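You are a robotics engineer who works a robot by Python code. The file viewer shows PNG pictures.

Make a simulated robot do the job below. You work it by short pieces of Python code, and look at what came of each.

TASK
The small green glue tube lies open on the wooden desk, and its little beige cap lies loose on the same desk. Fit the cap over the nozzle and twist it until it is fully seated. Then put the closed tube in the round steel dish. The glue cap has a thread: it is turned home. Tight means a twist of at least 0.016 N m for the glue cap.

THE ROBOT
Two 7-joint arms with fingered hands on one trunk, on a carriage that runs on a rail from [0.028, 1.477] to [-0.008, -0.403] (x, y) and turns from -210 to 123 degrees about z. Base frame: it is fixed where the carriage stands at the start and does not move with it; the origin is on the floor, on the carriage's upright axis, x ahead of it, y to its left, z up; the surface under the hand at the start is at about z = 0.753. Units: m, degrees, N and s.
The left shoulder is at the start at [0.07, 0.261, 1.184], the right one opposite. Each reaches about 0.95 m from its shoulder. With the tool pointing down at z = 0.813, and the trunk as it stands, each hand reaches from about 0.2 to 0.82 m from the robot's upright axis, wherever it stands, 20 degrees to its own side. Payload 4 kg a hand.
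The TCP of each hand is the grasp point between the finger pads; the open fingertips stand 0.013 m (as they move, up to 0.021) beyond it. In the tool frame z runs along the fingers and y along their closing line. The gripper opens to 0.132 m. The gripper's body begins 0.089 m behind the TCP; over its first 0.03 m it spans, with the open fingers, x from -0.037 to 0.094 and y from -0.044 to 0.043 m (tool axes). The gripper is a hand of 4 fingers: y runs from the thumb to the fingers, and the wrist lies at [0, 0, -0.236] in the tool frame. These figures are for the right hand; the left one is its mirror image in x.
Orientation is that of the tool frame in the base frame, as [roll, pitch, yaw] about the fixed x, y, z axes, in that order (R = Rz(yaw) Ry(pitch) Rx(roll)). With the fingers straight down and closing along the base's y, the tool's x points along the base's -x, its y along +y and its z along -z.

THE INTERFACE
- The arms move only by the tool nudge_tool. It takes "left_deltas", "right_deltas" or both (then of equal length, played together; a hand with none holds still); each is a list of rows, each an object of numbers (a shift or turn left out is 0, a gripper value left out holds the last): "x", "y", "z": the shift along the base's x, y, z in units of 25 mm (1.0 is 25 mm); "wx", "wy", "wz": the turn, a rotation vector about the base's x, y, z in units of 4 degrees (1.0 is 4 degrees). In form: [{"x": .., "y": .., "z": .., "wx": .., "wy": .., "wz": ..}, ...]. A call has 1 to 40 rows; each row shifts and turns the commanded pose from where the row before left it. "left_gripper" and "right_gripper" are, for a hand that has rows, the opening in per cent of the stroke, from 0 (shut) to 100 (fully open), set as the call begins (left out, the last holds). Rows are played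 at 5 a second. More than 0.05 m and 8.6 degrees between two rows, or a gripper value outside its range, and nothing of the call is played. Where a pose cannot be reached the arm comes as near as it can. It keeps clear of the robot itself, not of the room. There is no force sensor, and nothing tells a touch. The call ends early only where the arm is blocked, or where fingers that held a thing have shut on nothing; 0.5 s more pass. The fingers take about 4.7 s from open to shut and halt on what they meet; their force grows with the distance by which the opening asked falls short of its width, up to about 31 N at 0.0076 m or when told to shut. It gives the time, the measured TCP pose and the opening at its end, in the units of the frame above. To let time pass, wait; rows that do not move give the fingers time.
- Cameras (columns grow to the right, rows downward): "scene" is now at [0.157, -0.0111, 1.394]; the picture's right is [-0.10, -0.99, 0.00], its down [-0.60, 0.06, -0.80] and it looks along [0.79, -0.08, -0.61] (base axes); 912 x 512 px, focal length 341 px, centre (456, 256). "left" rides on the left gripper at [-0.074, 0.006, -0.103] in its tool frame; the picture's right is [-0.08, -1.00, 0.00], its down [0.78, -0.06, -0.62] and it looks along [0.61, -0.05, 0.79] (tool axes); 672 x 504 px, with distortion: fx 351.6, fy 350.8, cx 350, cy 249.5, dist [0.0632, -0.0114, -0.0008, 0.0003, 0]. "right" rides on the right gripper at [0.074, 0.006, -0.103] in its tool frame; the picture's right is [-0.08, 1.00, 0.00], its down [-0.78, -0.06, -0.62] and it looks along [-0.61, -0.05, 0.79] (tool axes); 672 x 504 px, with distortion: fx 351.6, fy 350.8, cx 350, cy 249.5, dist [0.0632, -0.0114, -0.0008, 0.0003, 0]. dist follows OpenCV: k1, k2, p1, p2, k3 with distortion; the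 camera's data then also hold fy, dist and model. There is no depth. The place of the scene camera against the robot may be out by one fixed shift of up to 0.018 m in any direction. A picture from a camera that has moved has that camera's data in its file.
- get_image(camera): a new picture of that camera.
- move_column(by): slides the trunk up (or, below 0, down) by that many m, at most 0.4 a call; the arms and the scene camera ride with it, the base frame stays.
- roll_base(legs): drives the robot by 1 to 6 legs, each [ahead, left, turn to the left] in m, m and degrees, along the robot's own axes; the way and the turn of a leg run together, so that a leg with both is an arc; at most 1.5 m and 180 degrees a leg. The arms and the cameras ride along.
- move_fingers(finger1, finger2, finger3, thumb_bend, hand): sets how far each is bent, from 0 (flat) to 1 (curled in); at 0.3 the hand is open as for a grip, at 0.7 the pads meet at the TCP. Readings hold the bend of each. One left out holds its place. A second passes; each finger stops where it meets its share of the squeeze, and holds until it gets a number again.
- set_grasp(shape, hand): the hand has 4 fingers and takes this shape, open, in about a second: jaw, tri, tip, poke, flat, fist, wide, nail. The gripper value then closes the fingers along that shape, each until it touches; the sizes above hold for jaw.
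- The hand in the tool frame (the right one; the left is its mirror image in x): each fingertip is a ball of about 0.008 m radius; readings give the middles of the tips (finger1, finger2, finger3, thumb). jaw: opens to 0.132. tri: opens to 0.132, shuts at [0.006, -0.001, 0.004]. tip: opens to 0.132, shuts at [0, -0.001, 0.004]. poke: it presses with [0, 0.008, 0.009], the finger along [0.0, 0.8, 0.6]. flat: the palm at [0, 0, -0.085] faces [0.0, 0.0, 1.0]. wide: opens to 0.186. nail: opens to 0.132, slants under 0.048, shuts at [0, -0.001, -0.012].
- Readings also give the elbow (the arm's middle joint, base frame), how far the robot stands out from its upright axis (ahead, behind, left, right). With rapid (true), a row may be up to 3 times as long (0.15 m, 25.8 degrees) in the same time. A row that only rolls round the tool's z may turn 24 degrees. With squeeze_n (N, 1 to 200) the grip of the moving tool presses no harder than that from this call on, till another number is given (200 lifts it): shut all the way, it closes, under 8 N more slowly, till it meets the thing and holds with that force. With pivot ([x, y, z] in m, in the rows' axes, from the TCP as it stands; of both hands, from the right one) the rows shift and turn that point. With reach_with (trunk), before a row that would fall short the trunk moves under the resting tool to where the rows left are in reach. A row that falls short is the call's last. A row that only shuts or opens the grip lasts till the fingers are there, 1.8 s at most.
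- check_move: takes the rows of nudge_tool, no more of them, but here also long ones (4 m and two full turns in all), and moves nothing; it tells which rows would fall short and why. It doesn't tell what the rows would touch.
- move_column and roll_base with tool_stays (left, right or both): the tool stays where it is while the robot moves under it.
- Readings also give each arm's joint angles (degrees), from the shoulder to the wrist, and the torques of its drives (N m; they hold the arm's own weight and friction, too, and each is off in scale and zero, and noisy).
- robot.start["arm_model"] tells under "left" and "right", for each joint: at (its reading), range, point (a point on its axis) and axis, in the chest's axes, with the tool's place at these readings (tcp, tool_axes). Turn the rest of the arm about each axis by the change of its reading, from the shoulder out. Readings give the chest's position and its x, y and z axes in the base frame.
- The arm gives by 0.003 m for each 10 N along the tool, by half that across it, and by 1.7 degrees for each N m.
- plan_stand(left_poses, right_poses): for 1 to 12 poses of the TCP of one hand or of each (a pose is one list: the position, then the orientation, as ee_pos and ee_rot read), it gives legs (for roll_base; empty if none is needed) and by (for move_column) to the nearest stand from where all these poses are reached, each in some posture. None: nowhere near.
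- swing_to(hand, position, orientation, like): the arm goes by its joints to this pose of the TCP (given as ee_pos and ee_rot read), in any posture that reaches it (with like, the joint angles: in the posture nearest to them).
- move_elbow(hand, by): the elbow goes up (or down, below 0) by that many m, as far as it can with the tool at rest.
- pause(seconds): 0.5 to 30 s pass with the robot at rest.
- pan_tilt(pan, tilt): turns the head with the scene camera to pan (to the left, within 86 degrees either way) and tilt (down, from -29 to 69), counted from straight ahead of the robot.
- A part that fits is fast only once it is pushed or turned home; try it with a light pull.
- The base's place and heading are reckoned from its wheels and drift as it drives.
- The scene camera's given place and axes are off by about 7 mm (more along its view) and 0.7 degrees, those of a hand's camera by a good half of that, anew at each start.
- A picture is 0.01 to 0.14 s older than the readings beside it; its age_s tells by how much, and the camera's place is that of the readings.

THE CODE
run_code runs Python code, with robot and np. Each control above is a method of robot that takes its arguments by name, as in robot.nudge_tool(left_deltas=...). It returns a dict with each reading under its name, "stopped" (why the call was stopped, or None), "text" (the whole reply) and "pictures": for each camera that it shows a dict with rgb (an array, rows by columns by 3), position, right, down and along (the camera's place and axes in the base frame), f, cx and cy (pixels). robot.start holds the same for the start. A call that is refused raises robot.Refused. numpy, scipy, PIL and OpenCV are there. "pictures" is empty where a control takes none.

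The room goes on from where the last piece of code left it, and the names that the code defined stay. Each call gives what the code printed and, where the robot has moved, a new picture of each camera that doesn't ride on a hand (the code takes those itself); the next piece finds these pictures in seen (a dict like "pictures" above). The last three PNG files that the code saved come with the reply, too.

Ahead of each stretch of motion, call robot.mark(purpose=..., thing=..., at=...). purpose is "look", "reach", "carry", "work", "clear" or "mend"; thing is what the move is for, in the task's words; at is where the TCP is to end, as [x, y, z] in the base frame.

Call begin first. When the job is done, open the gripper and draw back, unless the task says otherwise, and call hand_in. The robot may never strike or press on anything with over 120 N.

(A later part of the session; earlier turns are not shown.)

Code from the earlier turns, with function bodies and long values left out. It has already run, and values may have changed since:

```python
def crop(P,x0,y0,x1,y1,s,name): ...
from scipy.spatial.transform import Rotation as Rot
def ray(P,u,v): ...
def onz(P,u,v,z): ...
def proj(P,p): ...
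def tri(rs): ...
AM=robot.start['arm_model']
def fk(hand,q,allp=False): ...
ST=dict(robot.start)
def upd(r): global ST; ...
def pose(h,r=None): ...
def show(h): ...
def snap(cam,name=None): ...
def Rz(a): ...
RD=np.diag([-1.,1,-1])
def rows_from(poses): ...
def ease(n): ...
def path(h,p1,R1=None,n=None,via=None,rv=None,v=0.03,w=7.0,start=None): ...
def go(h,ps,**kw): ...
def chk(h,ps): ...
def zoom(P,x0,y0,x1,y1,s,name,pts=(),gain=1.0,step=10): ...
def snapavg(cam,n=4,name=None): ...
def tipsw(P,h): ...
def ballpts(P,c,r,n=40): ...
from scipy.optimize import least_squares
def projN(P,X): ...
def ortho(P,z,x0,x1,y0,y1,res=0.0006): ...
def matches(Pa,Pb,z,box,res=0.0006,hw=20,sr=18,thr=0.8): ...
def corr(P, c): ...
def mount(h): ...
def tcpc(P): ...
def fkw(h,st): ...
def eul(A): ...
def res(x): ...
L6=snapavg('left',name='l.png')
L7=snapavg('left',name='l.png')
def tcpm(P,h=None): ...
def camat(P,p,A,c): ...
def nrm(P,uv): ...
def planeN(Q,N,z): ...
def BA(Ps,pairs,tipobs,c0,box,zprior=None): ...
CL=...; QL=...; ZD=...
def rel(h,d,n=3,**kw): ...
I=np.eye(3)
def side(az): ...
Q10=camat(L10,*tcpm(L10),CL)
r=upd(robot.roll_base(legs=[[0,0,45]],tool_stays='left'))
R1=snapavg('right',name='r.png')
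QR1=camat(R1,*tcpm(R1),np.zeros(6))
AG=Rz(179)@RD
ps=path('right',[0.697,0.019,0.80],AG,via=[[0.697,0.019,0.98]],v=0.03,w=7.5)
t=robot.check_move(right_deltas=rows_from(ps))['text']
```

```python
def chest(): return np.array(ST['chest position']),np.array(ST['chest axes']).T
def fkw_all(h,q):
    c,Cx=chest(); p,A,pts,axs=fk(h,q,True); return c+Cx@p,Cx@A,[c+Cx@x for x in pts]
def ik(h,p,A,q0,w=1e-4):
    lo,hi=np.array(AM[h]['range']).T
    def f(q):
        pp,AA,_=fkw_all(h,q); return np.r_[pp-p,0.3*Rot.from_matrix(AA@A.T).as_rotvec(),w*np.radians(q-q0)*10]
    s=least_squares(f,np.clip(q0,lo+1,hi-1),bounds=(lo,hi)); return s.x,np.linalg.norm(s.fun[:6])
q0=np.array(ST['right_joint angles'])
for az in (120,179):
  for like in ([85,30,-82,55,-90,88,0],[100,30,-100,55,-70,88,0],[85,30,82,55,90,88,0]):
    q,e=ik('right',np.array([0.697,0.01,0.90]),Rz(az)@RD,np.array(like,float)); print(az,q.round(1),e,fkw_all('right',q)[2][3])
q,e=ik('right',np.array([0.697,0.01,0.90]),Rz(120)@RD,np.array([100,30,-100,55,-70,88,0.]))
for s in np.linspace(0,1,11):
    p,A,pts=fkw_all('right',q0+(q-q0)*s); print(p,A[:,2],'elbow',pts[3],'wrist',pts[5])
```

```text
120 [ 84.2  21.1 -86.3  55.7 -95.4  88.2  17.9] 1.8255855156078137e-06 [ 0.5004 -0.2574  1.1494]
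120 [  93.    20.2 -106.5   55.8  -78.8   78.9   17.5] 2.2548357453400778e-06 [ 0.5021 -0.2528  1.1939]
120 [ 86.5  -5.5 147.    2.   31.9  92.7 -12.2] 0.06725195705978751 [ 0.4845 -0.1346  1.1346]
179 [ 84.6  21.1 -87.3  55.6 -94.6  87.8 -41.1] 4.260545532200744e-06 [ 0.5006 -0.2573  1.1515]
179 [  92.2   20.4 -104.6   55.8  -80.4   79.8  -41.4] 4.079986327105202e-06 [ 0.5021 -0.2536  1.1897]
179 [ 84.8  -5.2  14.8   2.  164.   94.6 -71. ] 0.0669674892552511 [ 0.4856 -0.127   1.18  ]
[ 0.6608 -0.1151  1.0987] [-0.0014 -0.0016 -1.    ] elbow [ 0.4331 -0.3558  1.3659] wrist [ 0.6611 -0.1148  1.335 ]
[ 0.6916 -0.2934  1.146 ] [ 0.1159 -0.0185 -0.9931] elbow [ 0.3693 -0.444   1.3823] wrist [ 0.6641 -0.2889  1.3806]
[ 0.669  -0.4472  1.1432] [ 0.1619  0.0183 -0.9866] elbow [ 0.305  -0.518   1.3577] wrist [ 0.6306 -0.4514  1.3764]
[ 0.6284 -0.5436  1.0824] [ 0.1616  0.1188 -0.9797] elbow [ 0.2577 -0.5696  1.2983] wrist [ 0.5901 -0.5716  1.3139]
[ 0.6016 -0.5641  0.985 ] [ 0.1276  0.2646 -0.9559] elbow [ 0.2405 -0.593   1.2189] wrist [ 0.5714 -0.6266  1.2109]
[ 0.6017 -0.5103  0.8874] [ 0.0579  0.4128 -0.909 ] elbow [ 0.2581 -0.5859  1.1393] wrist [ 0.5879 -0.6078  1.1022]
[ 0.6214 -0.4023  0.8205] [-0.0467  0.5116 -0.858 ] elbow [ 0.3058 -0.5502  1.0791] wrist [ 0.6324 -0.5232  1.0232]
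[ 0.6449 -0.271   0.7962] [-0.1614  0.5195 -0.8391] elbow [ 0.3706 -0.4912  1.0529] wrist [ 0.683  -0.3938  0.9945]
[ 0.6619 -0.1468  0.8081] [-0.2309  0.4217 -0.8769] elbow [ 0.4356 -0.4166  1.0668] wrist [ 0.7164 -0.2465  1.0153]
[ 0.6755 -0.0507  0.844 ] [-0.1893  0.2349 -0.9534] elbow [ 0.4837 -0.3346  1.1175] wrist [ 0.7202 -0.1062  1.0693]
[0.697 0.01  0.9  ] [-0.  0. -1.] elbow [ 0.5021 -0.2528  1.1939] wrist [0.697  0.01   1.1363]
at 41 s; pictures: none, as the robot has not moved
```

```python
robot.mark(purpose='reach',thing='glue tube',at=[0.697,0.02,0.766])
done=False
for pt,az in (([0.69,-0.03,1.04],130),([0.66,-0.14,1.04],120),([0.64,-0.25,1.04],110),([0.62,-0.33,1.04],100),([0.60,-0.40,1.04],90)):
    A=Rz(az)@RD; q,e=ik('right',np.array(pt),A,np.array([105,40,-100,70,-70,95,0.]))
    try:
        r=upd(robot.swing_to(hand='right',position=pt,orientation=[float(v) for v in eul(A)],like=[float(v) for v in q])); print(pt,q.round(0)); print(r['text']); done=True; break
    except robot.Refused as ex: print(pt,q.round(0),'refused',ex)
```

```text
[0.69, -0.03, 1.04] [ 104.   26. -103.   61.  -76.   91.    7.]
t: 46.9
left_ee_pos: [0.4786, 0.0981, 1.15]
left_ee_rot: [-7.0, -89.6, 91.8]
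left_opening: 0.0021
left_shape: nail
left_bend: [0.22, 0.75, 0.12, 0.89]
left_fingertips: [[-0.0226, 0.0817, 0.001], [-0.0002, 0.0071, -0.011], [0.0228, 0.0906, -0.0024], [0.0003, -0.0121, -0.0126]]
left_joint angles: [77.7, 40.8, -88.9, 100.6, -5.5, 48.5, -7.1]
left_joint torques: [20.92, 0.94, 9.28, 2.05, 0.73, 0.17, 0.12]
left_elbow: [0.2467, 0.5519, 1.1215]
right_ee_pos: [0.6903, -0.0291, 1.0395]
right_ee_rot: [179.8, 0.0, -49.8]
right_opening: 0.1318
right_shape: jaw
right_bend: [0.3, 0.3, 0.3, 0.3]
right_fingertips: [[0.0223, 0.0744, 0.0052], [-0.0004, 0.074, 0.0056], [-0.0232, 0.0739, 0.0047], [0.0002, -0.0749, 0.0037]]
right_joint angles: [103.5, 26.4, -100.8, 61.0, -77.0, 92.0, 6.7]
right_joint torques: [16.32, 0.16, 9.35, -2.49, 0.58, -0.03, -0.07]
right_elbow: [0.4895, -0.2918, 1.2569]
trunk travel left (down, up): [-0.661, 0.279]
robot x, y, heading: [-0.0009, -0.0012, 13.4]
stands out: [0.746, 0.271, 1.664, 0.624]
chest position: [0.0005, -0.0, 1.1836]
chest axes: [[0.973, 0.231, -0.0001], [-0.231, 0.973, -0.0001], [0.0001, 0.0001, 1.0]]
head pan, tilt: [-5.9, 37.3]
at 47 s; pictures: scene
```

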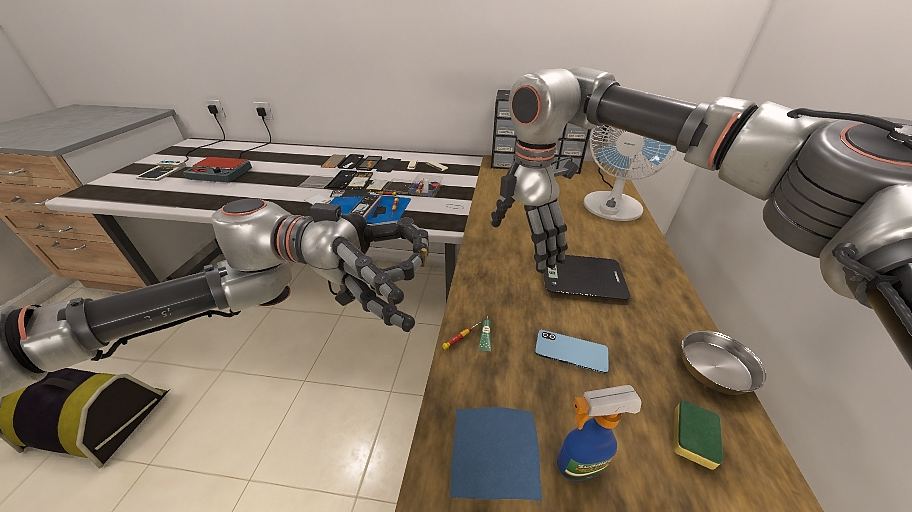

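```python
R1b=snapavg('right')
ps=path('right',[0.698,0.019,0.80],AG,via=[[0.698,0.019,0.94]],n=17,start=tcpm(R1b))
t=robot.check_move(right_deltas=rows_from(ps))['text']; print(len(ps),t)
if t.startswith('every row'):
    go('right',ps,right_gripper=24)
    R2=snapavg('right',name='r.png'); print(ST['right_fingertips'],ST['right_opening'],ST['left_opening'],ST['t'])
    Q=camat(R2,np.zeros(3),np.eye(3),np.zeros(6)); ft=ST['right_fingertips']
    zoom(R2,240,90,450,290,5,'a.png',gain=1.6,pts=sum([ballpts(Q,np.array(f),rr) for f,rr in zip(ft,(.008,.008,.008,.0093))],[]))
```

```text
18 every row is in reach
right fingertips at the last pose, as now bent (base frame): [[0.719, -0.056, 0.795], [0.696, -0.055, 0.795], [0.673, -0.055, 0.795], [0.7, 0.093, 0.796]]
right [0.697, 0.0192, 0.8009] [-179.9, 0.2, -1.3] open 0.0313 q [82.2, 16.8, -102.8, 48.6, -85.6, 73.8, -43.3] elbow [0.4975, -0.2323, 1.1281]
[[0.0232, 0.0226, 0.0048], [0.0, 0.0236, 0.0044], [-0.0237, 0.0229, 0.0048], [0.0004, -0.025, 0.004]] 0.0313 0.0021 50.8
at 51 s; pictures: scene, r.png, a.png
```

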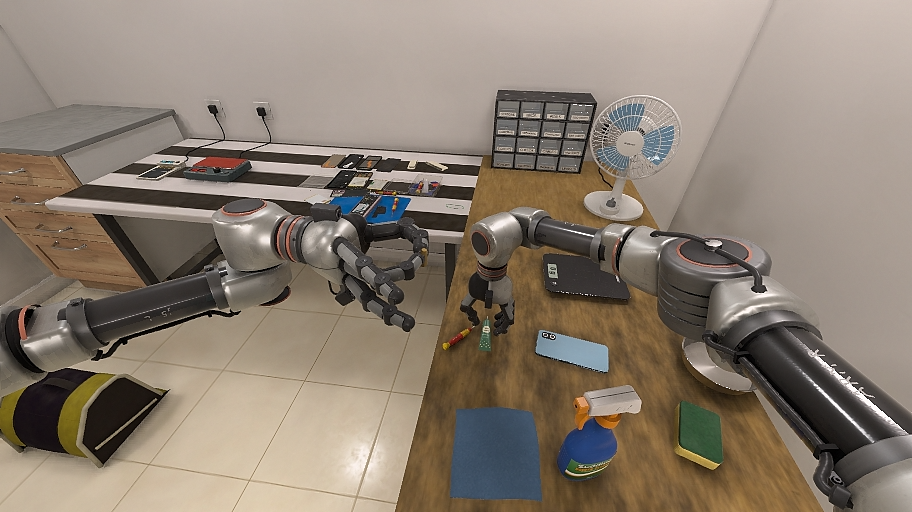

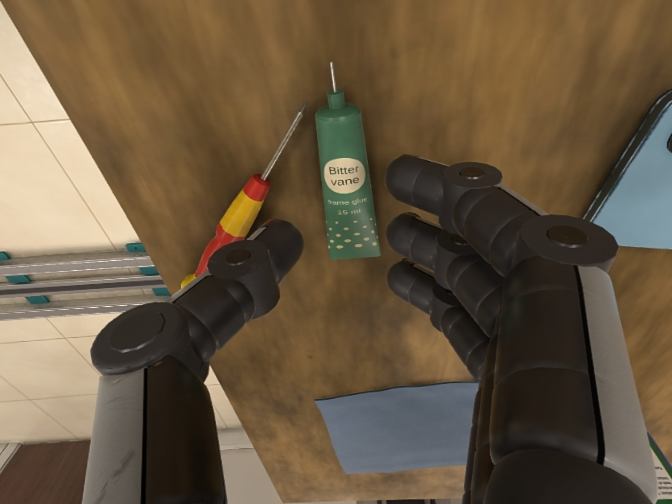

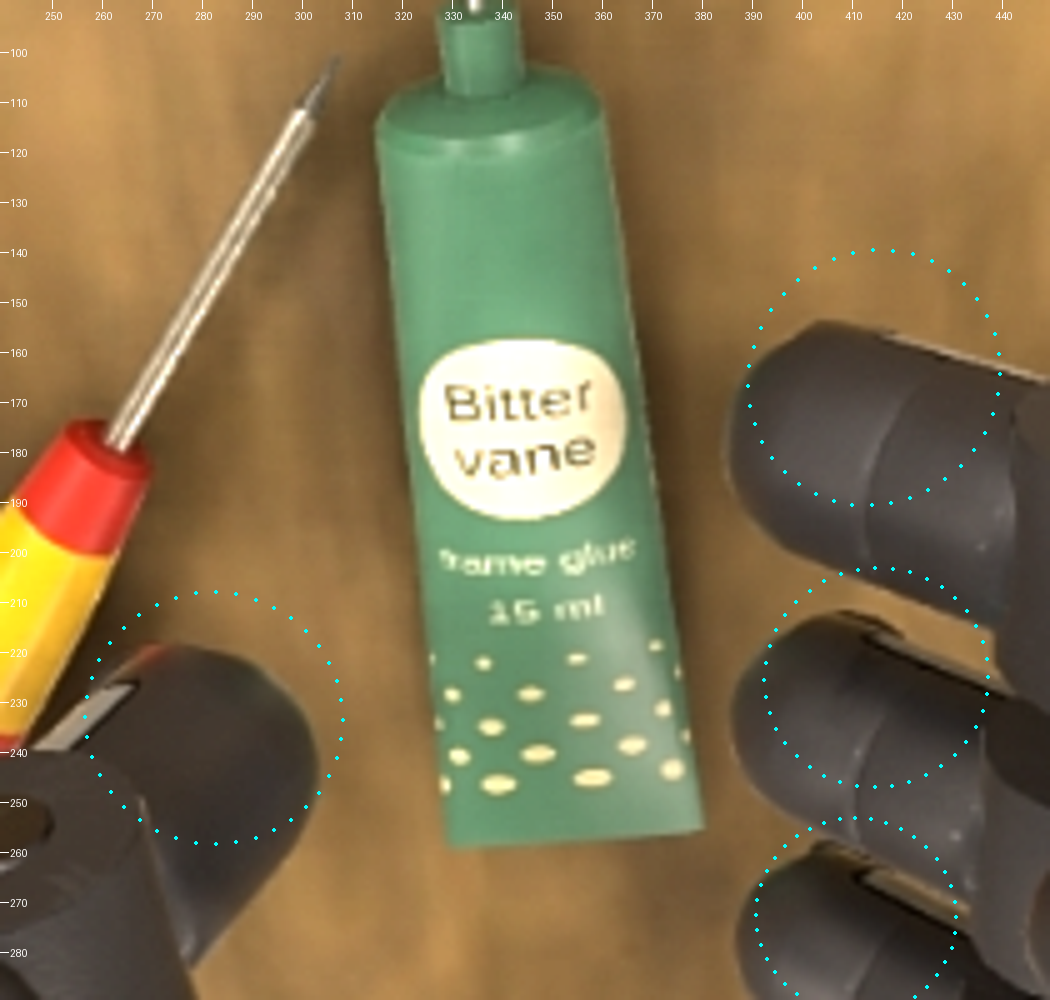

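```python
tipR=[(None,[0.023,0.0232,0.0048],(410,178)),(None,[0,0.0232,0.0048],(407.7,235)),(None,[-0.023,0.0232,0.0048],(406.7,280.5)),(None,[0,-0.025,0.0037],(277.5,243.5))]
CR,ZR,TR,QR=BA([R1,R1b,R2],[(0,1),(0,2),(1,2)],tipR,np.array([0.0018,-0.003,0.0,0,0,0]),(0.5,0.95,-0.3,0.13),zprior=0.7529)
print([t[0] for t in TR],eul(TR[2][1]))
Q=QR[2]
F={}
for n,a,b,z in (('needle',(409.5,175.5),(331.5,62),.0088),('tailR',(441.5,99),(380.3,255.3),.001),('tailL',(461,109.5),(329,259),.001),('sdneck',(451,158),(262.5,179),.0075),('sdtip',(421,169),(307,101),.0046),('label',(427.8,147),(344,175),.010)):
    F[n]=onz(Q,*b,ZR+z); print(n,F[n],tri([ray(QR[0],*a),ray(Q,*b)]))
print('shoulder',onz(Q,314.5,115,ZR+.007),onz(Q,360.5,112,ZR+.007),'neck base',onz(Q,336.3,106,ZR+.0075),'neck top',onz(Q,334.5,91.5,ZR+.008))
```

```text
0 1 445; 0 2 147; 1 2 172; 
 [  1.1757  -3.9782  -1.6281  -2.7348   4.9099  -2.3739 752.6141] 13.765668787766913 [0.4365 0.2697 0.8127 1.0459 2.993  3.7685 0.6701]
[[-0.2545  0.3193 -0.5141  0.0648  0.3675  0.1151]
 [ 0.2367 -0.5012  0.3448  0.3252  0.5977 -0.6406]
 [ 0.0129  0.0861  0.1496  0.2753  0.036   0.8227]]
[array([ 0.66  , -0.1151,  1.0988]), array([ 0.6903, -0.0302,  1.0405]), array([0.6973, 0.0188, 0.8012])] [-179.9195    0.1254   -1.3096]
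needle [0.7495 0.0186 0.7614] (array([0.7497, 0.0184, 0.762 ]), [np.float64(0.00017522314498256083), np.float64(0.00017522314498261246)])
tailR [0.6525 0.0046 0.7536] (array([0.6519, 0.0046, 0.7529]), [np.float64(6.513506395996206e-05), np.float64(6.513506395984939e-05)])
tailL [0.6526 0.0329 0.7536] (array([0.6522, 0.0329, 0.7531]), [np.float64(6.1006862020767204e-05), np.float64(6.100686202080101e-05)])
sdneck [0.7067 0.055  0.7601] (array([0.7066, 0.0552, 0.76  ]), [np.float64(0.00012269525865504696), np.float64(0.00012269525865516925)])
sdtip [0.7364 0.0301 0.7572] (array([0.7367, 0.0296, 0.7574]), [np.float64(0.0005405052717861615), np.float64(0.0005405052717861574)])
label [0.7065 0.0187 0.7626] (array([0.7061, 0.0188, 0.7618]), [np.float64(5.067721544299192e-05), np.float64(5.067721544306359e-05)])
shoulder [0.7316 0.0278 0.7596] [0.7311 0.0096 0.7596] neck base [0.7343 0.0188 0.7601] neck top [0.7397 0.0188 0.7606]
at 51 s; pictures: none, as the robot has not moved
```

```python
AG=Rz(180)@RD
ps=path('right',[0.6965,0.0174,0.7658],AG,via=[[0.6965,0.0172,0.79]],n=8,start=TR[2])
go('right',ps); print(ST['right_fingertips'],ST['right_joint torques'],R2['st']['right_joint torques'])
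R3=snapavg('right',name='r.png'); print(tcpm(R3)[0])
Q=camat(R3,np.zeros(3),np.eye(3),CR)
zoom(R3,230,60,460,320,4,'a.png',gain=1.5,pts=[tuple(proj(Q,np.array([x,-0.0013,0.013-z]))) for x,z in((0.0531,.0088),(0.0432,.008),(-0.044,.001))])
```

```text
right [0.6967, 0.0179, 0.7678] [-179.7, -0.4, 0.1] open 0.0318 q [79.1, 15.8, -103.1, 45.9, -86.5, 70.8, -46.0] elbow [0.4949, -0.2236, 1.109]
[[0.0232, 0.0226, 0.0048], [0.0, 0.0236, 0.0044], [-0.0237, 0.0229, 0.0048], [-0.0001, -0.0254, 0.0026]] [13.89, 0.28, 5.33, 0.55, 0.45, 0.29, -0.1] [17.39, 0.54, 7.73, -0.68, 0.56, -0.08, 0.02]
[0.6973 0.0179 0.767 ]
at 53 s; pictures: scene, r.png, a.png
```

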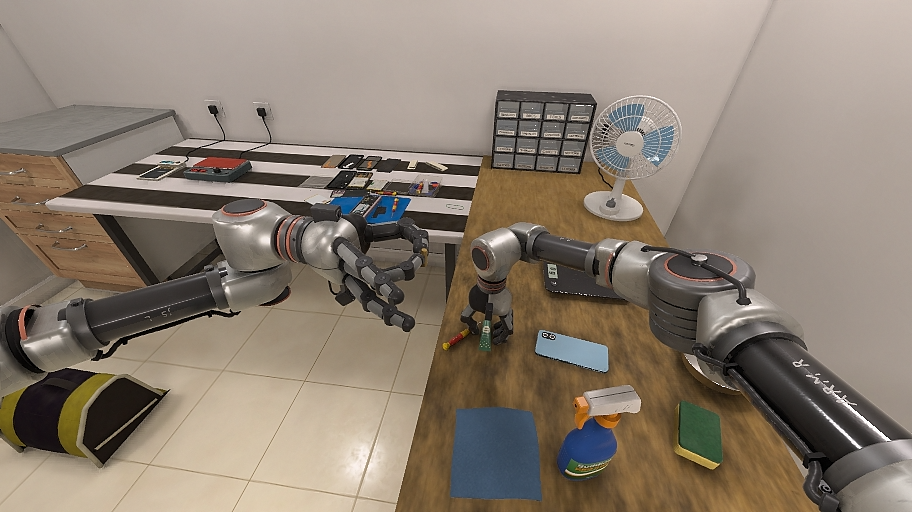

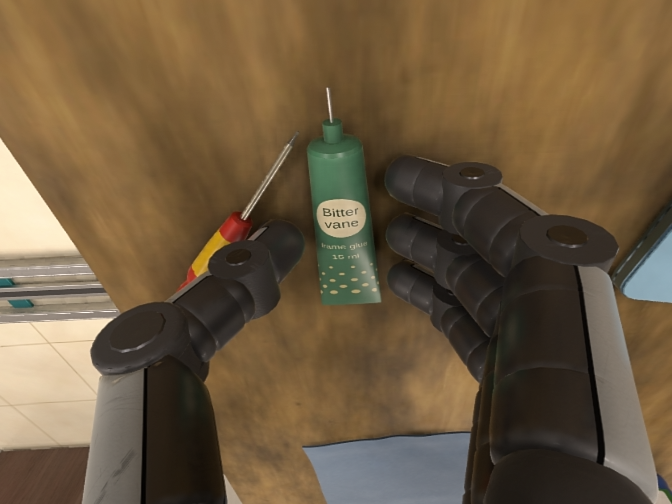

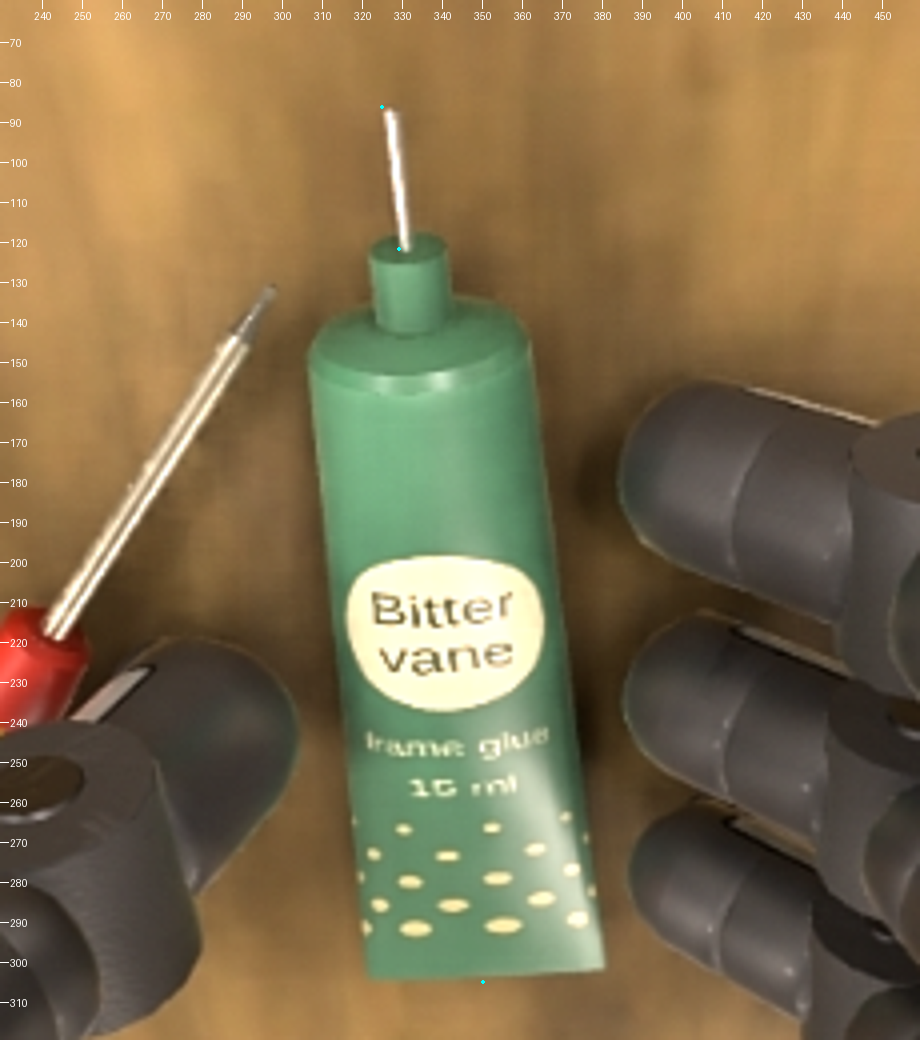

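```python
r=upd(robot.nudge_tool(right_deltas=[{}],right_gripper=0,squeeze_n=9)); show('right'); print(ST['right_fingertips'],ST['right_joint torques'],ST['t'],ST['left_opening'])
R4=snapavg('right',name='r.png'); print(ST['right_fingertips'],ST['right_opening'],ST['t'])
zoom(R4,230,60,460,320,4,'a.png',gain=1.5)
```

```text
right [0.6971, 0.0197, 0.7666] [-179.6, -0.4, 0.2] open 0.017 q [79.1, 15.8, -103.0, 46.0, -86.5, 70.7, -46.0] elbow [0.4949, -0.2236, 1.109]
[[0.0233, 0.0139, 0.0052], [0.0001, 0.0146, 0.0051], [-0.0232, 0.0141, 0.0053], [0.0004, -0.0192, 0.0038]] [13.9, 1.15, 5.15, -0.84, -0.09, 0.22, -0.05] 54.5 0.0021
[[0.0233, 0.0139, 0.0052], [0.0001, 0.0146, 0.0051], [-0.0232, 0.0141, 0.0053], [0.0004, -0.0192, 0.0038]] 0.017 54.5
at 55 s; pictures: scene, r.png, a.png
```

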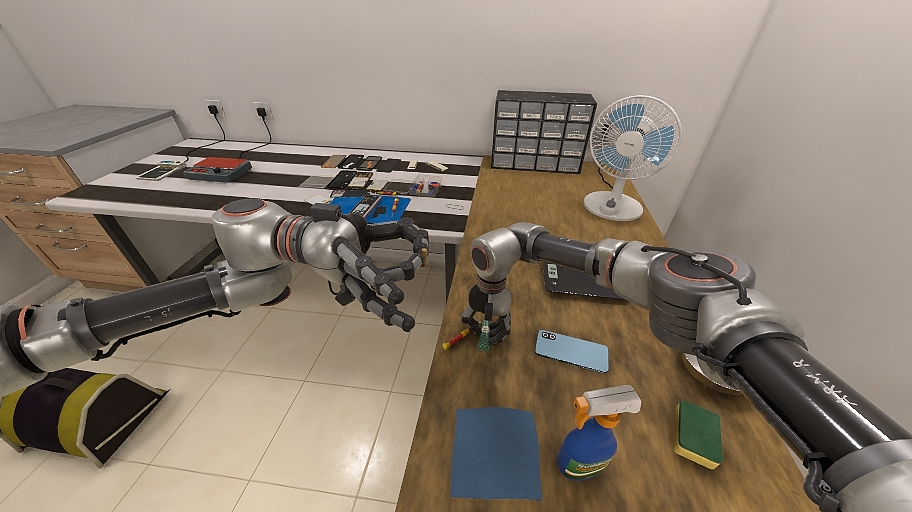

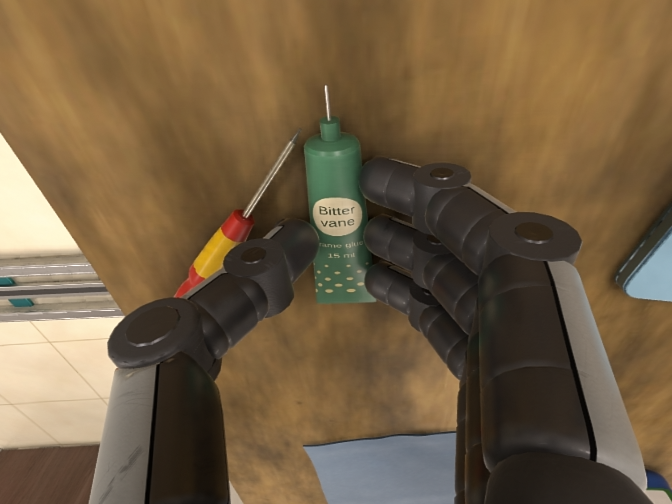

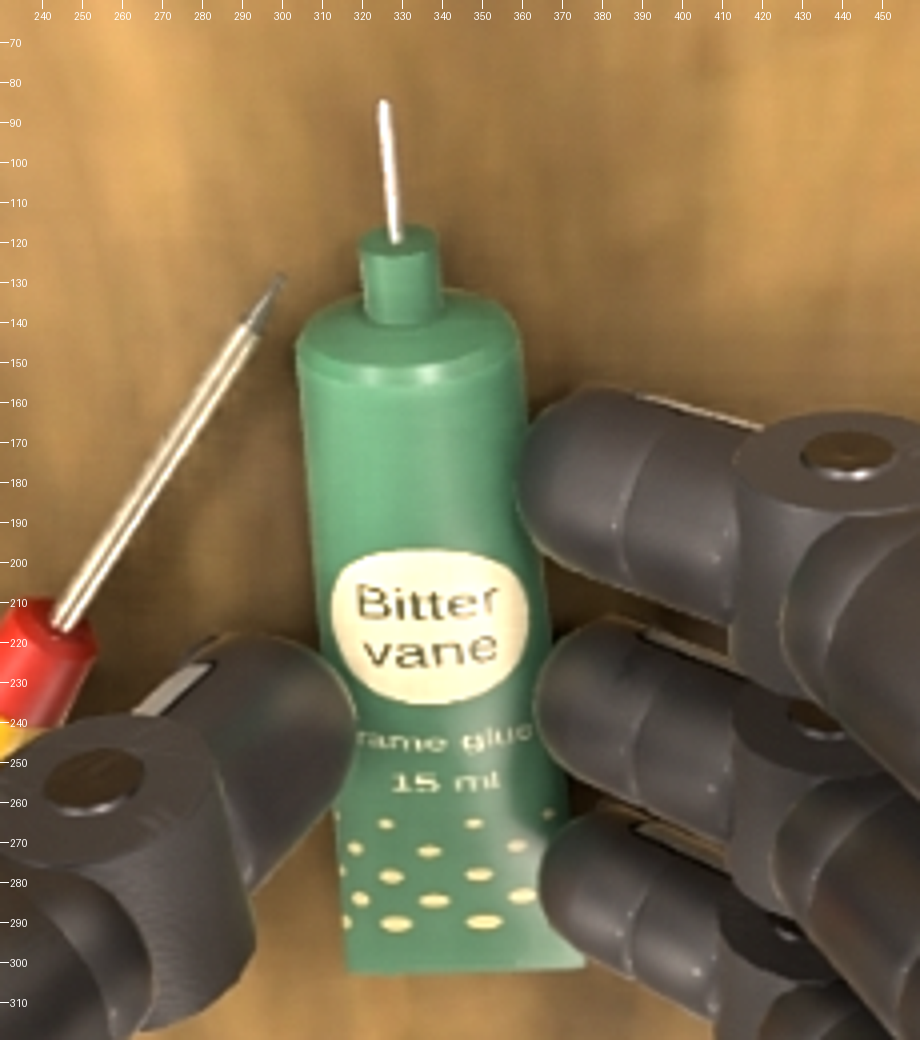

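```python
robot.mark(purpose='carry',thing='glue tube',at=[0.697,0.017,0.81])
go('right',[(np.array([0,-0.06*z,z]),I) for z in (0,0.003,0.008,0.016,0.026,0.036,0.043)])
R5=snapavg('right',name='r.png'); print(ST['right_fingertips'],ST['right_opening'],ST['t'])
zoom(R5,230,60,460,320,4,'a.png',gain=1.5)
```

```text
STOPPED stopped in row 6 (right hand): the held thing left the tool; the commanded pose is now the measured one
right [0.6975, 0.0147, 0.8035] [-179.9, -0.4, 0.2] open 0.0001 q [82.5, 17.9, -102.6, 50.3, -86.2, 73.6, -44.1] elbow [0.4974, -0.2386, 1.1274]
['stopped in row 6 (right hand): the held thing left the tool; the commanded pose is now the measured one']
[[0.0229, 0.0051, 0.0055], [-0.0002, 0.0055, 0.0062], [-0.0232, 0.0058, 0.0057], [0.0, -0.01, 0.0041]] 0.0001 55.9
at 56 s; pictures: scene, r.png, a.png
```

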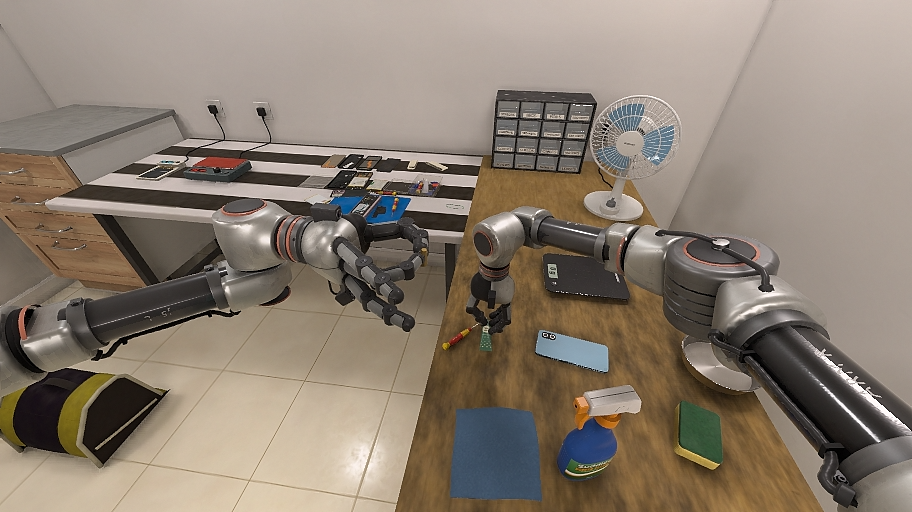

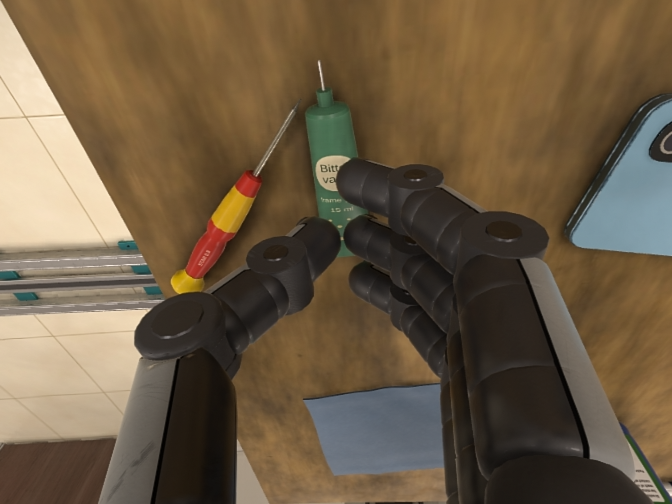

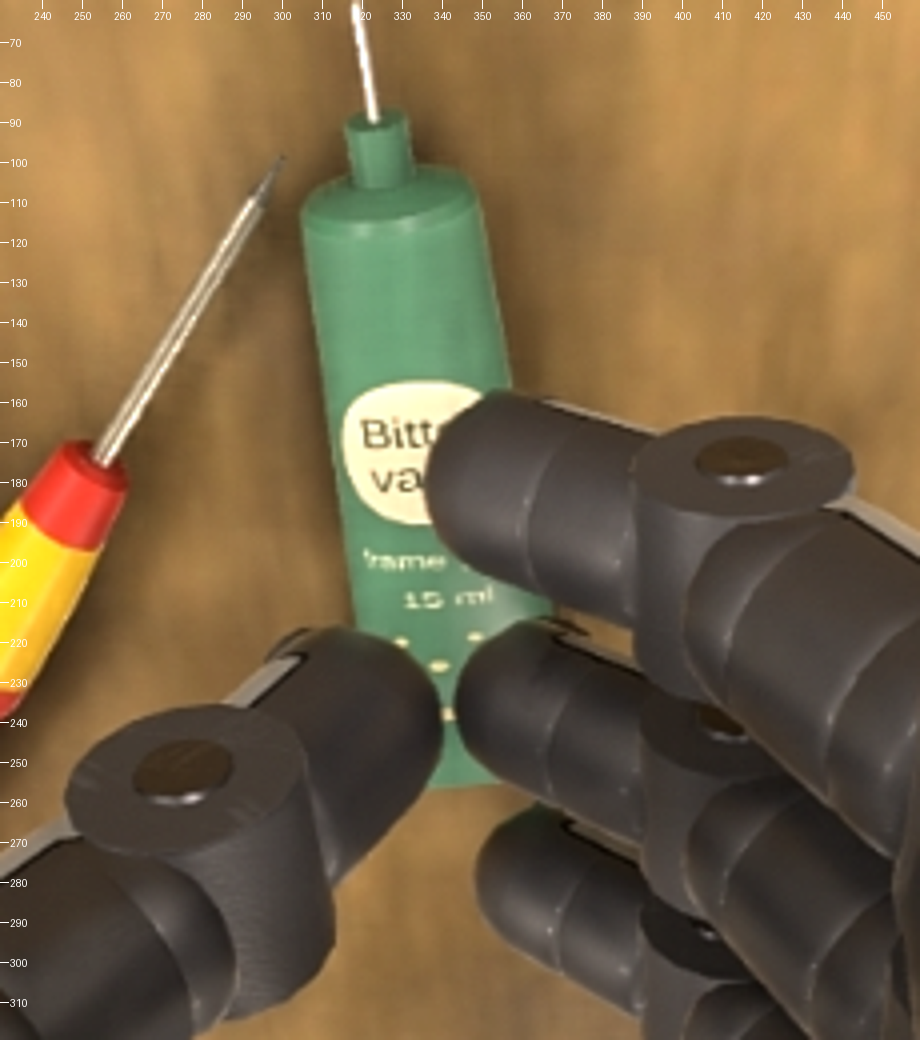

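```python
Q5=camat(R5,*tcpm(R5),CR)
M,_,_=matches(QR[2],Q5,ZR,(0.6,0.80,-0.1,0.13),res=0.0004); off=np.median([m[2:] for m in M],axis=0); print(len(M),off)
print('needle',onz(Q5,318.3,60,ZR+.0088),'neck',onz(Q5,323,90,ZR+.008),'label',onz(Q5,335.5,172,ZR+.01),'sd',onz(Q5,254,176,ZR+.0075),onz(Q5,186,283,ZR+.009))
print('phone',onz(QR[0],336,117,ZR+.008),onz(QR[0],366,66,ZR+.008),onz(Q5,570,235,ZR+.008),onz(Q5,650,105,ZR+.008))
Qt=camat(L7,np.zeros(3),np.eye(3),CL)
def onx(Q,u,v,x):
    o,d=ray(Q,u,v); return o+d*(x-o[0])/d[0]
print('thumb knuckles',onx(Qt,487,252,-.011),onx(Qt,600,335,-.012),'finger',onx(Qt,222,240,-.009),onx(Qt,104,308,-.01))
robot.mark(purpose='mend',thing='glue tube',at=[0.663,0.018,0.753])
r=upd(robot.set_grasp(shape='nail',hand='right'))
R6=snapavg('right',name='r.png'); print(ST['right_fingertips'],ST['right_opening'],ST['left_opening'])
zoom(R6,260,50,420,280,5,'a.png',gain=1.3)
```

```text
135 [ 0.0002 -0.0001]
needle [0.7503 0.0207 0.7614] neck [0.7401 0.0203 0.7606] label [0.7073 0.0186 0.7626] sd [0.7066 0.0553 0.7601] [0.6461 0.107  0.7616]
phone [ 0.7215 -0.1027  0.7606] [ 0.6572 -0.0943  0.7606] [ 0.664  -0.0936  0.7606] [ 0.7242 -0.1037  0.7606]
thumb knuckles [-0.011  -0.0395 -0.0186] [-0.012  -0.0557 -0.0485] finger [-0.009   0.039  -0.0183] [-0.01    0.0561 -0.0468]
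[[0.0231, 0.0957, -0.0073], [-0.0001, 0.0711, 0.0076], [-0.0229, 0.0958, -0.0059], [0.0004, -0.0713, 0.0052]] 0.1319 0.0021
at 57 s; pictures: scene, r.png, a.png
```

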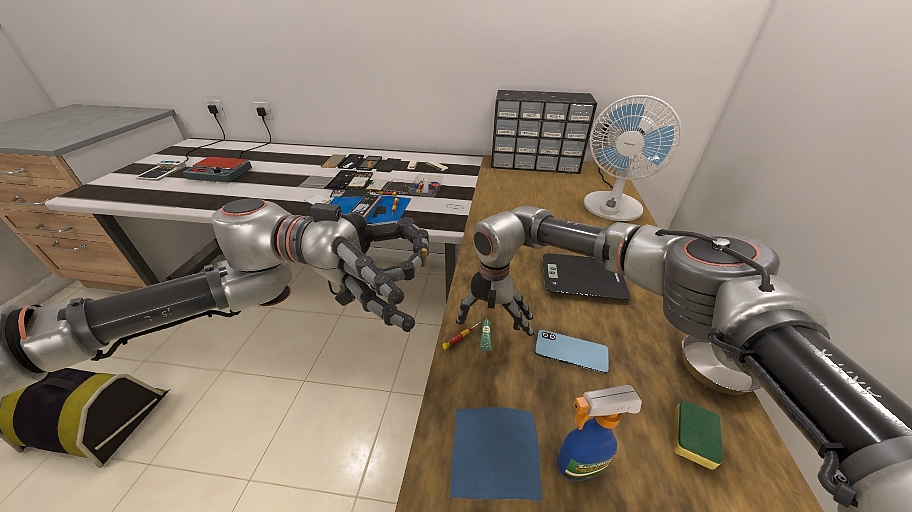

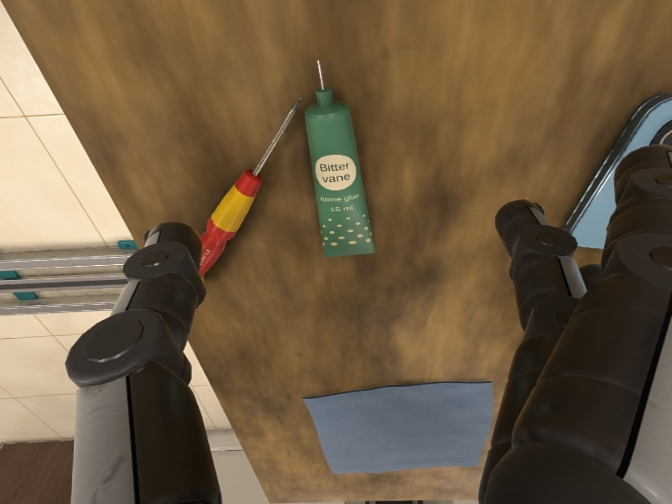

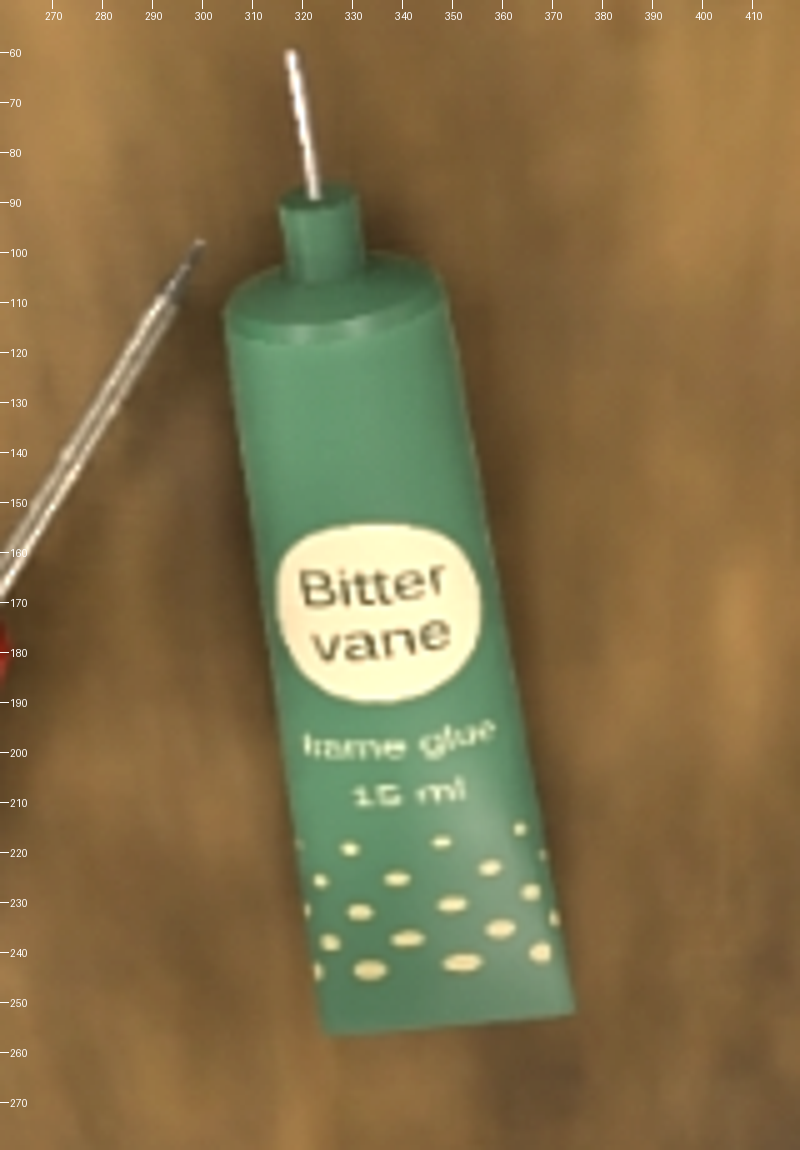

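```python
Q6=camat(R6,*tcpm(R6),CR)
tl=(onz(Q6,323.5,256.5,ZR+.001)+onz(Q6,374.5,252.3,ZR+.001))/2; nd=onz(Q6,317.5,59.5,ZR+.0088); print(tl,nd,np.degrees(np.arctan2(*(nd-tl)[[1,0]])))
AG=Rz(182)@RD
g=tl+(nd-tl)/np.linalg.norm(nd-tl)*0.017
ps=path('right',[g[0]+0.002,g[1],0.793],AG,n=17,start=tcpm(R6),via=[[g[0]+0.008,g[1],0.803]])
ps+=path('right',[g[0],g[1],0.761],AG,n=7,start=ps[-1],via=[[g[0],g[1],0.785]])[1:]
go('right',ps,right_gripper=27)
R7=snapavg('right',name='r.png'); print(ST['right_fingertips'],ST['right_opening'],ST['right_joint torques'],tcpm(R7)[0])
```

```text
[0.6535 0.0166 0.7536] [0.7503 0.0211 0.7614] 2.63120906915537
right [0.6699, 0.0172, 0.7612] [-179.8, 0.2, 1.7] open 0.0365 q [79.3, 18.5, -103.6, 54.0, -88.3, 70.3, -42.0] elbow [0.4959, -0.2438, 1.1052]
[[0.0227, 0.1036, -0.0122], [0.0004, 0.026, -0.0111], [-0.0227, 0.099, -0.0086], [0.0003, -0.0281, -0.0117]] 0.0365 [16.99, -0.25, 8.7, -0.2, 0.53, 0.0, 0.03] [0.6701 0.0167 0.761 ]
at 62 s; pictures: scene, r.png
```

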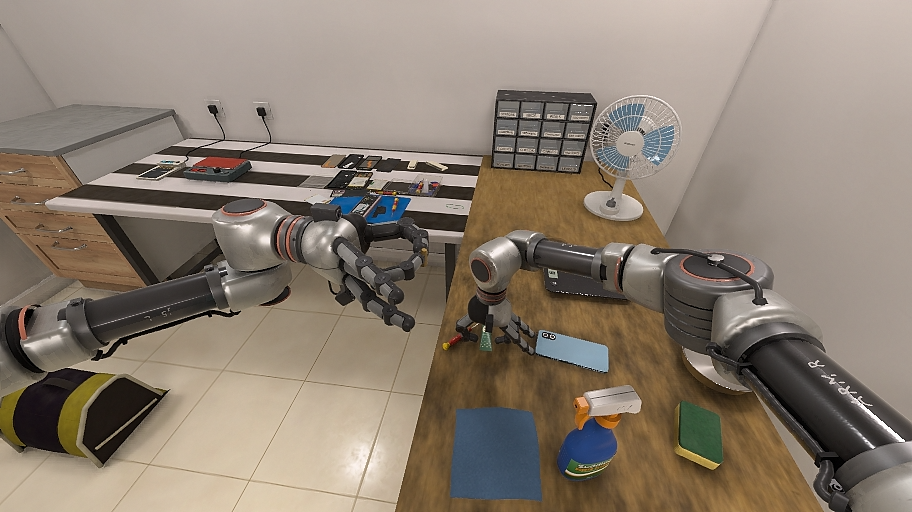

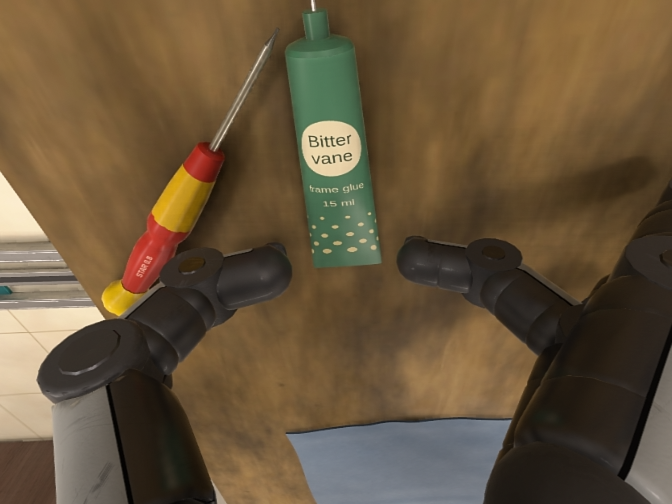

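```python
rel('right',[0,0,-0.0092],n=4); print(ST['right_fingertips'],ST['right_joint torques'])
r=upd(robot.nudge_tool(right_deltas=[{}],right_gripper=0,squeeze_n=5)); show('right'); print(ST['right_fingertips'],ST['right_joint torques'],ST['t'])
R8=snapavg('right',name='r.png'); print(ST['right_fingertips'],ST['right_opening'],tcpm(R8)[0])
zoom(R8,250,170,440,310,6,'a.png',gain=1.5)
```

```text
right [0.6713, 0.0171, 0.7515] [-179.8, 0.2, 1.7] open 0.0365 q [78.3, 17.8, -103.7, 52.3, -88.4, 69.6, -42.7] elbow [0.497, -0.2369, 1.1033]
[[0.0227, 0.1036, -0.0122], [0.0004, 0.026, -0.0111], [-0.0227, 0.099, -0.0086], [0.0003, -0.0281, -0.0117]] [16.82, -0.11, 8.42, -0.7, 0.52, 0.07, -0.02]
right [0.6704, 0.0175, 0.7525] [179.8, 0.2, 1.8] open 0.0181 q [78.4, 17.7, -103.7, 52.3, -88.4, 69.8, -42.7] elbow [0.4953, -0.2385, 1.1023]
[[0.023, 0.0957, -0.0069], [0.0004, 0.0151, -0.0112], [-0.0235, 0.0953, -0.0066], [-0.0003, -0.0222, -0.0122]] [16.0, -0.02, 8.18, -0.02, 0.7, -0.17, 0.07] 64.6
[[0.023, 0.0957, -0.0069], [0.0004, 0.0151, -0.0112], [-0.0235, 0.0953, -0.0066], [-0.0003, -0.0222, -0.0122]] 0.0181 [0.6711 0.0172 0.7529]
at 65 s; pictures: scene, r.png, a.png
```

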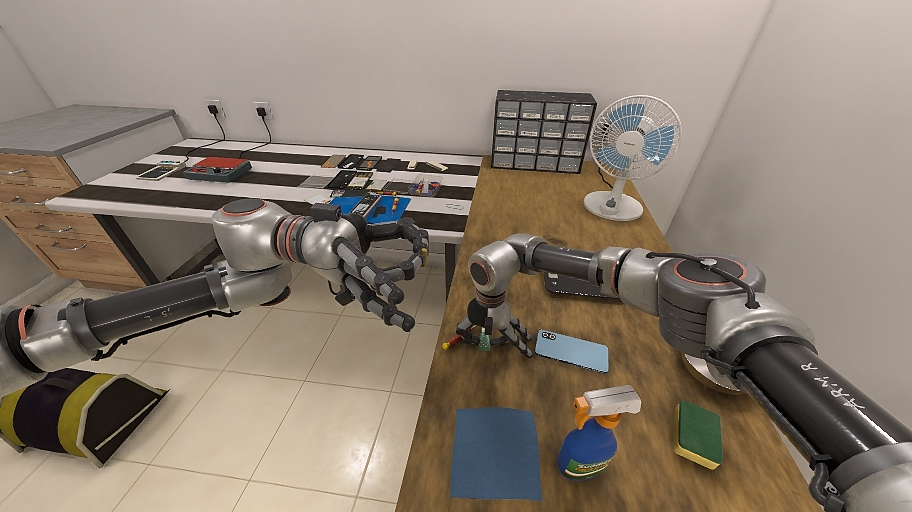

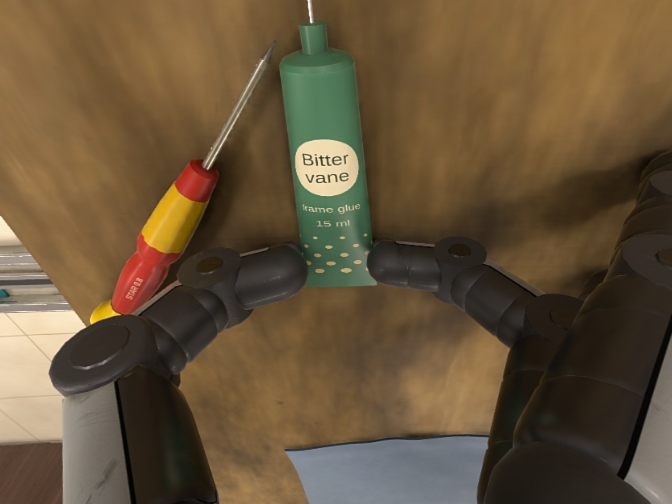

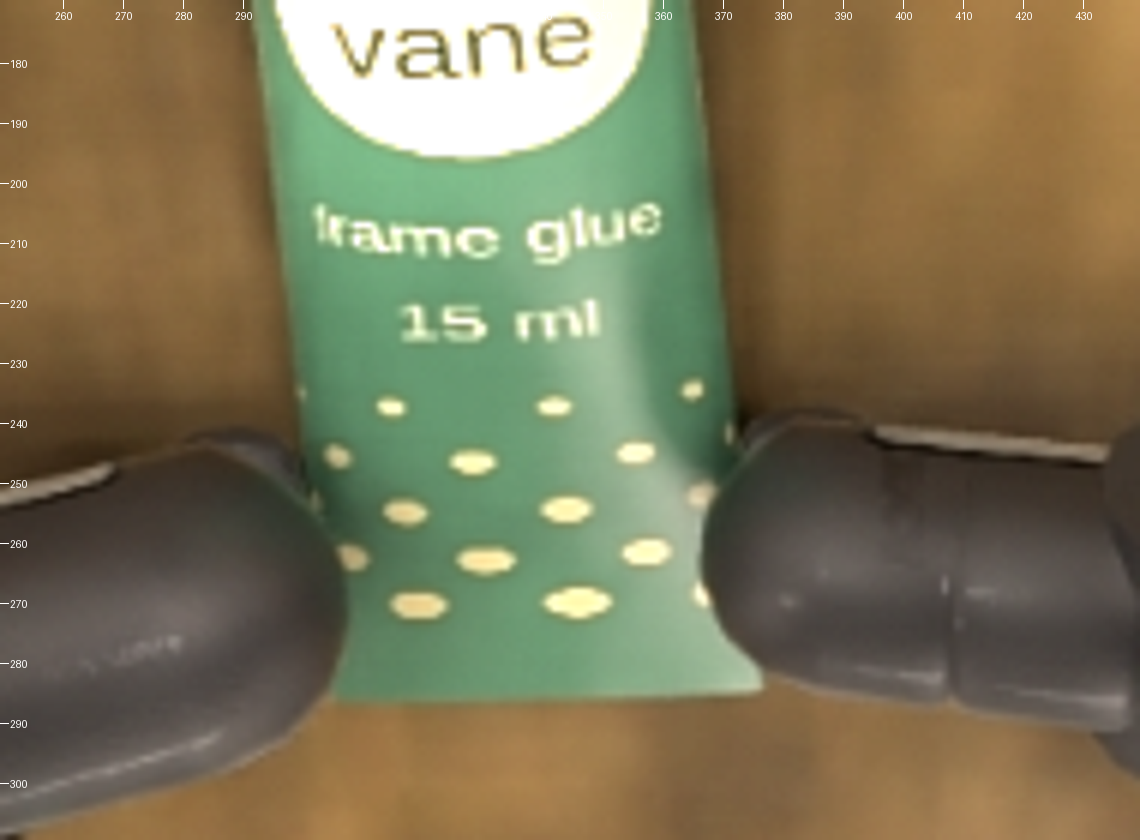

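```python
robot.mark(purpose='mend',thing='glue tube',at=[0.623,0.016,0.754])
p,A=tcpm(R8)
ps=path('right',p+[-0.048,-0.0015,0.0025],A,n=7,start=(p,A),via=[p+[-0.002,0,0.003]])
go('right',ps); print(ST['right_fingertips'],ST['right_joint torques'])
R9=snapavg('right',name='r.png'); print(tcpm(R9)[0])
```

```text
right [0.6237, 0.0167, 0.7572] [179.3, -0.2, 2.3] open 0.0181 q [80.0, 21.6, -105.4, 66.3, -91.7, 69.4, -32.6] elbow [0.4942, -0.2628, 1.1118]
[[0.0239, 0.0892, -0.0019], [0.0004, 0.0151, -0.0112], [-0.0232, 0.086, -0.0008], [-0.0003, -0.0222, -0.0122]] [13.52, 0.72, 7.92, 0.02, 0.92, 0.09, 0.08]
[0.623  0.0161 0.7571]
at 66 s; pictures: scene, r.png
```

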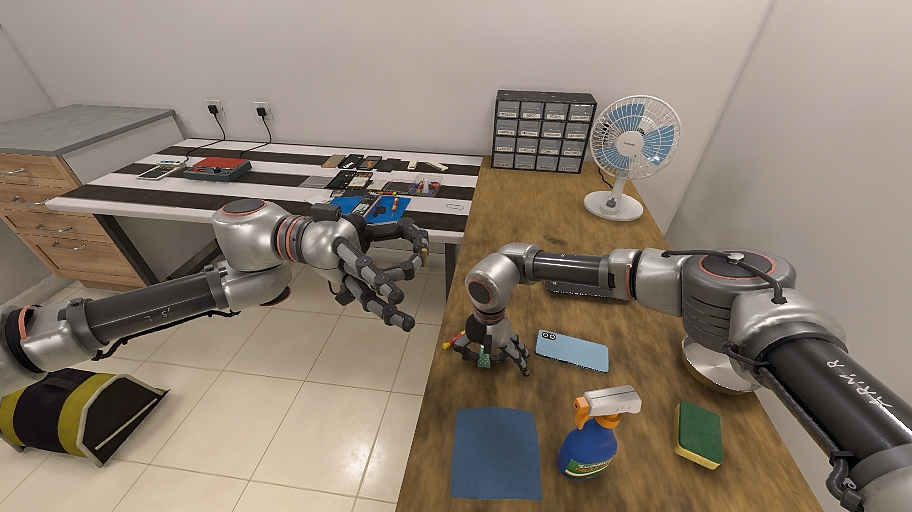

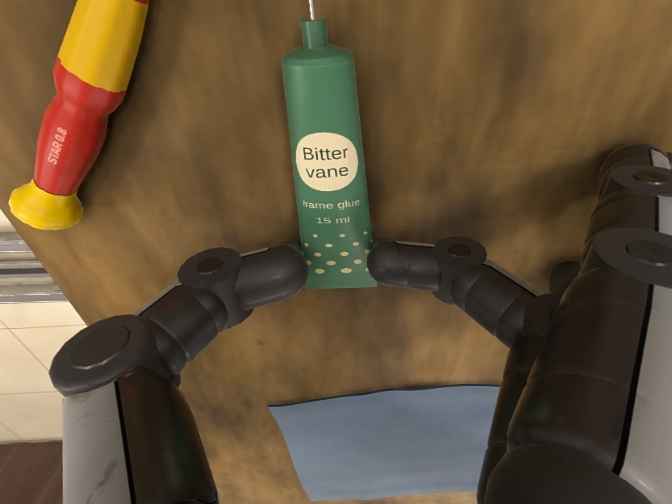

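```python
r=upd(robot.nudge_tool(right_deltas=[{}],right_gripper=24)); show('right')
R10=snapavg('right',name='r.png'); print(ST['right_fingertips'],ST['right_opening'],tcpm(R10)[0],ST['right_joint torques'])
zoom(R10,250,0,410,300,4,'a.png',gain=1.3)
```

```text
right [0.621, 0.017, 0.7542] [179.9, -0.1, 2.0] open 0.0309 q [79.7, 22.0, -105.2, 66.6, -91.6, 68.7, -32.4] elbow [0.4935, -0.266, 1.1128]
[[0.0225, 0.102, -0.0117], [-0.0003, 0.0244, -0.01], [-0.0225, 0.102, -0.0118], [0.0003, -0.0266, -0.0108]] 0.0309 [0.6221 0.0164 0.7544] [15.67, 0.89, 9.74, 0.1, 0.6, 0.03, -0.03]
at 68 s; pictures: scene, r.png, a.png
```

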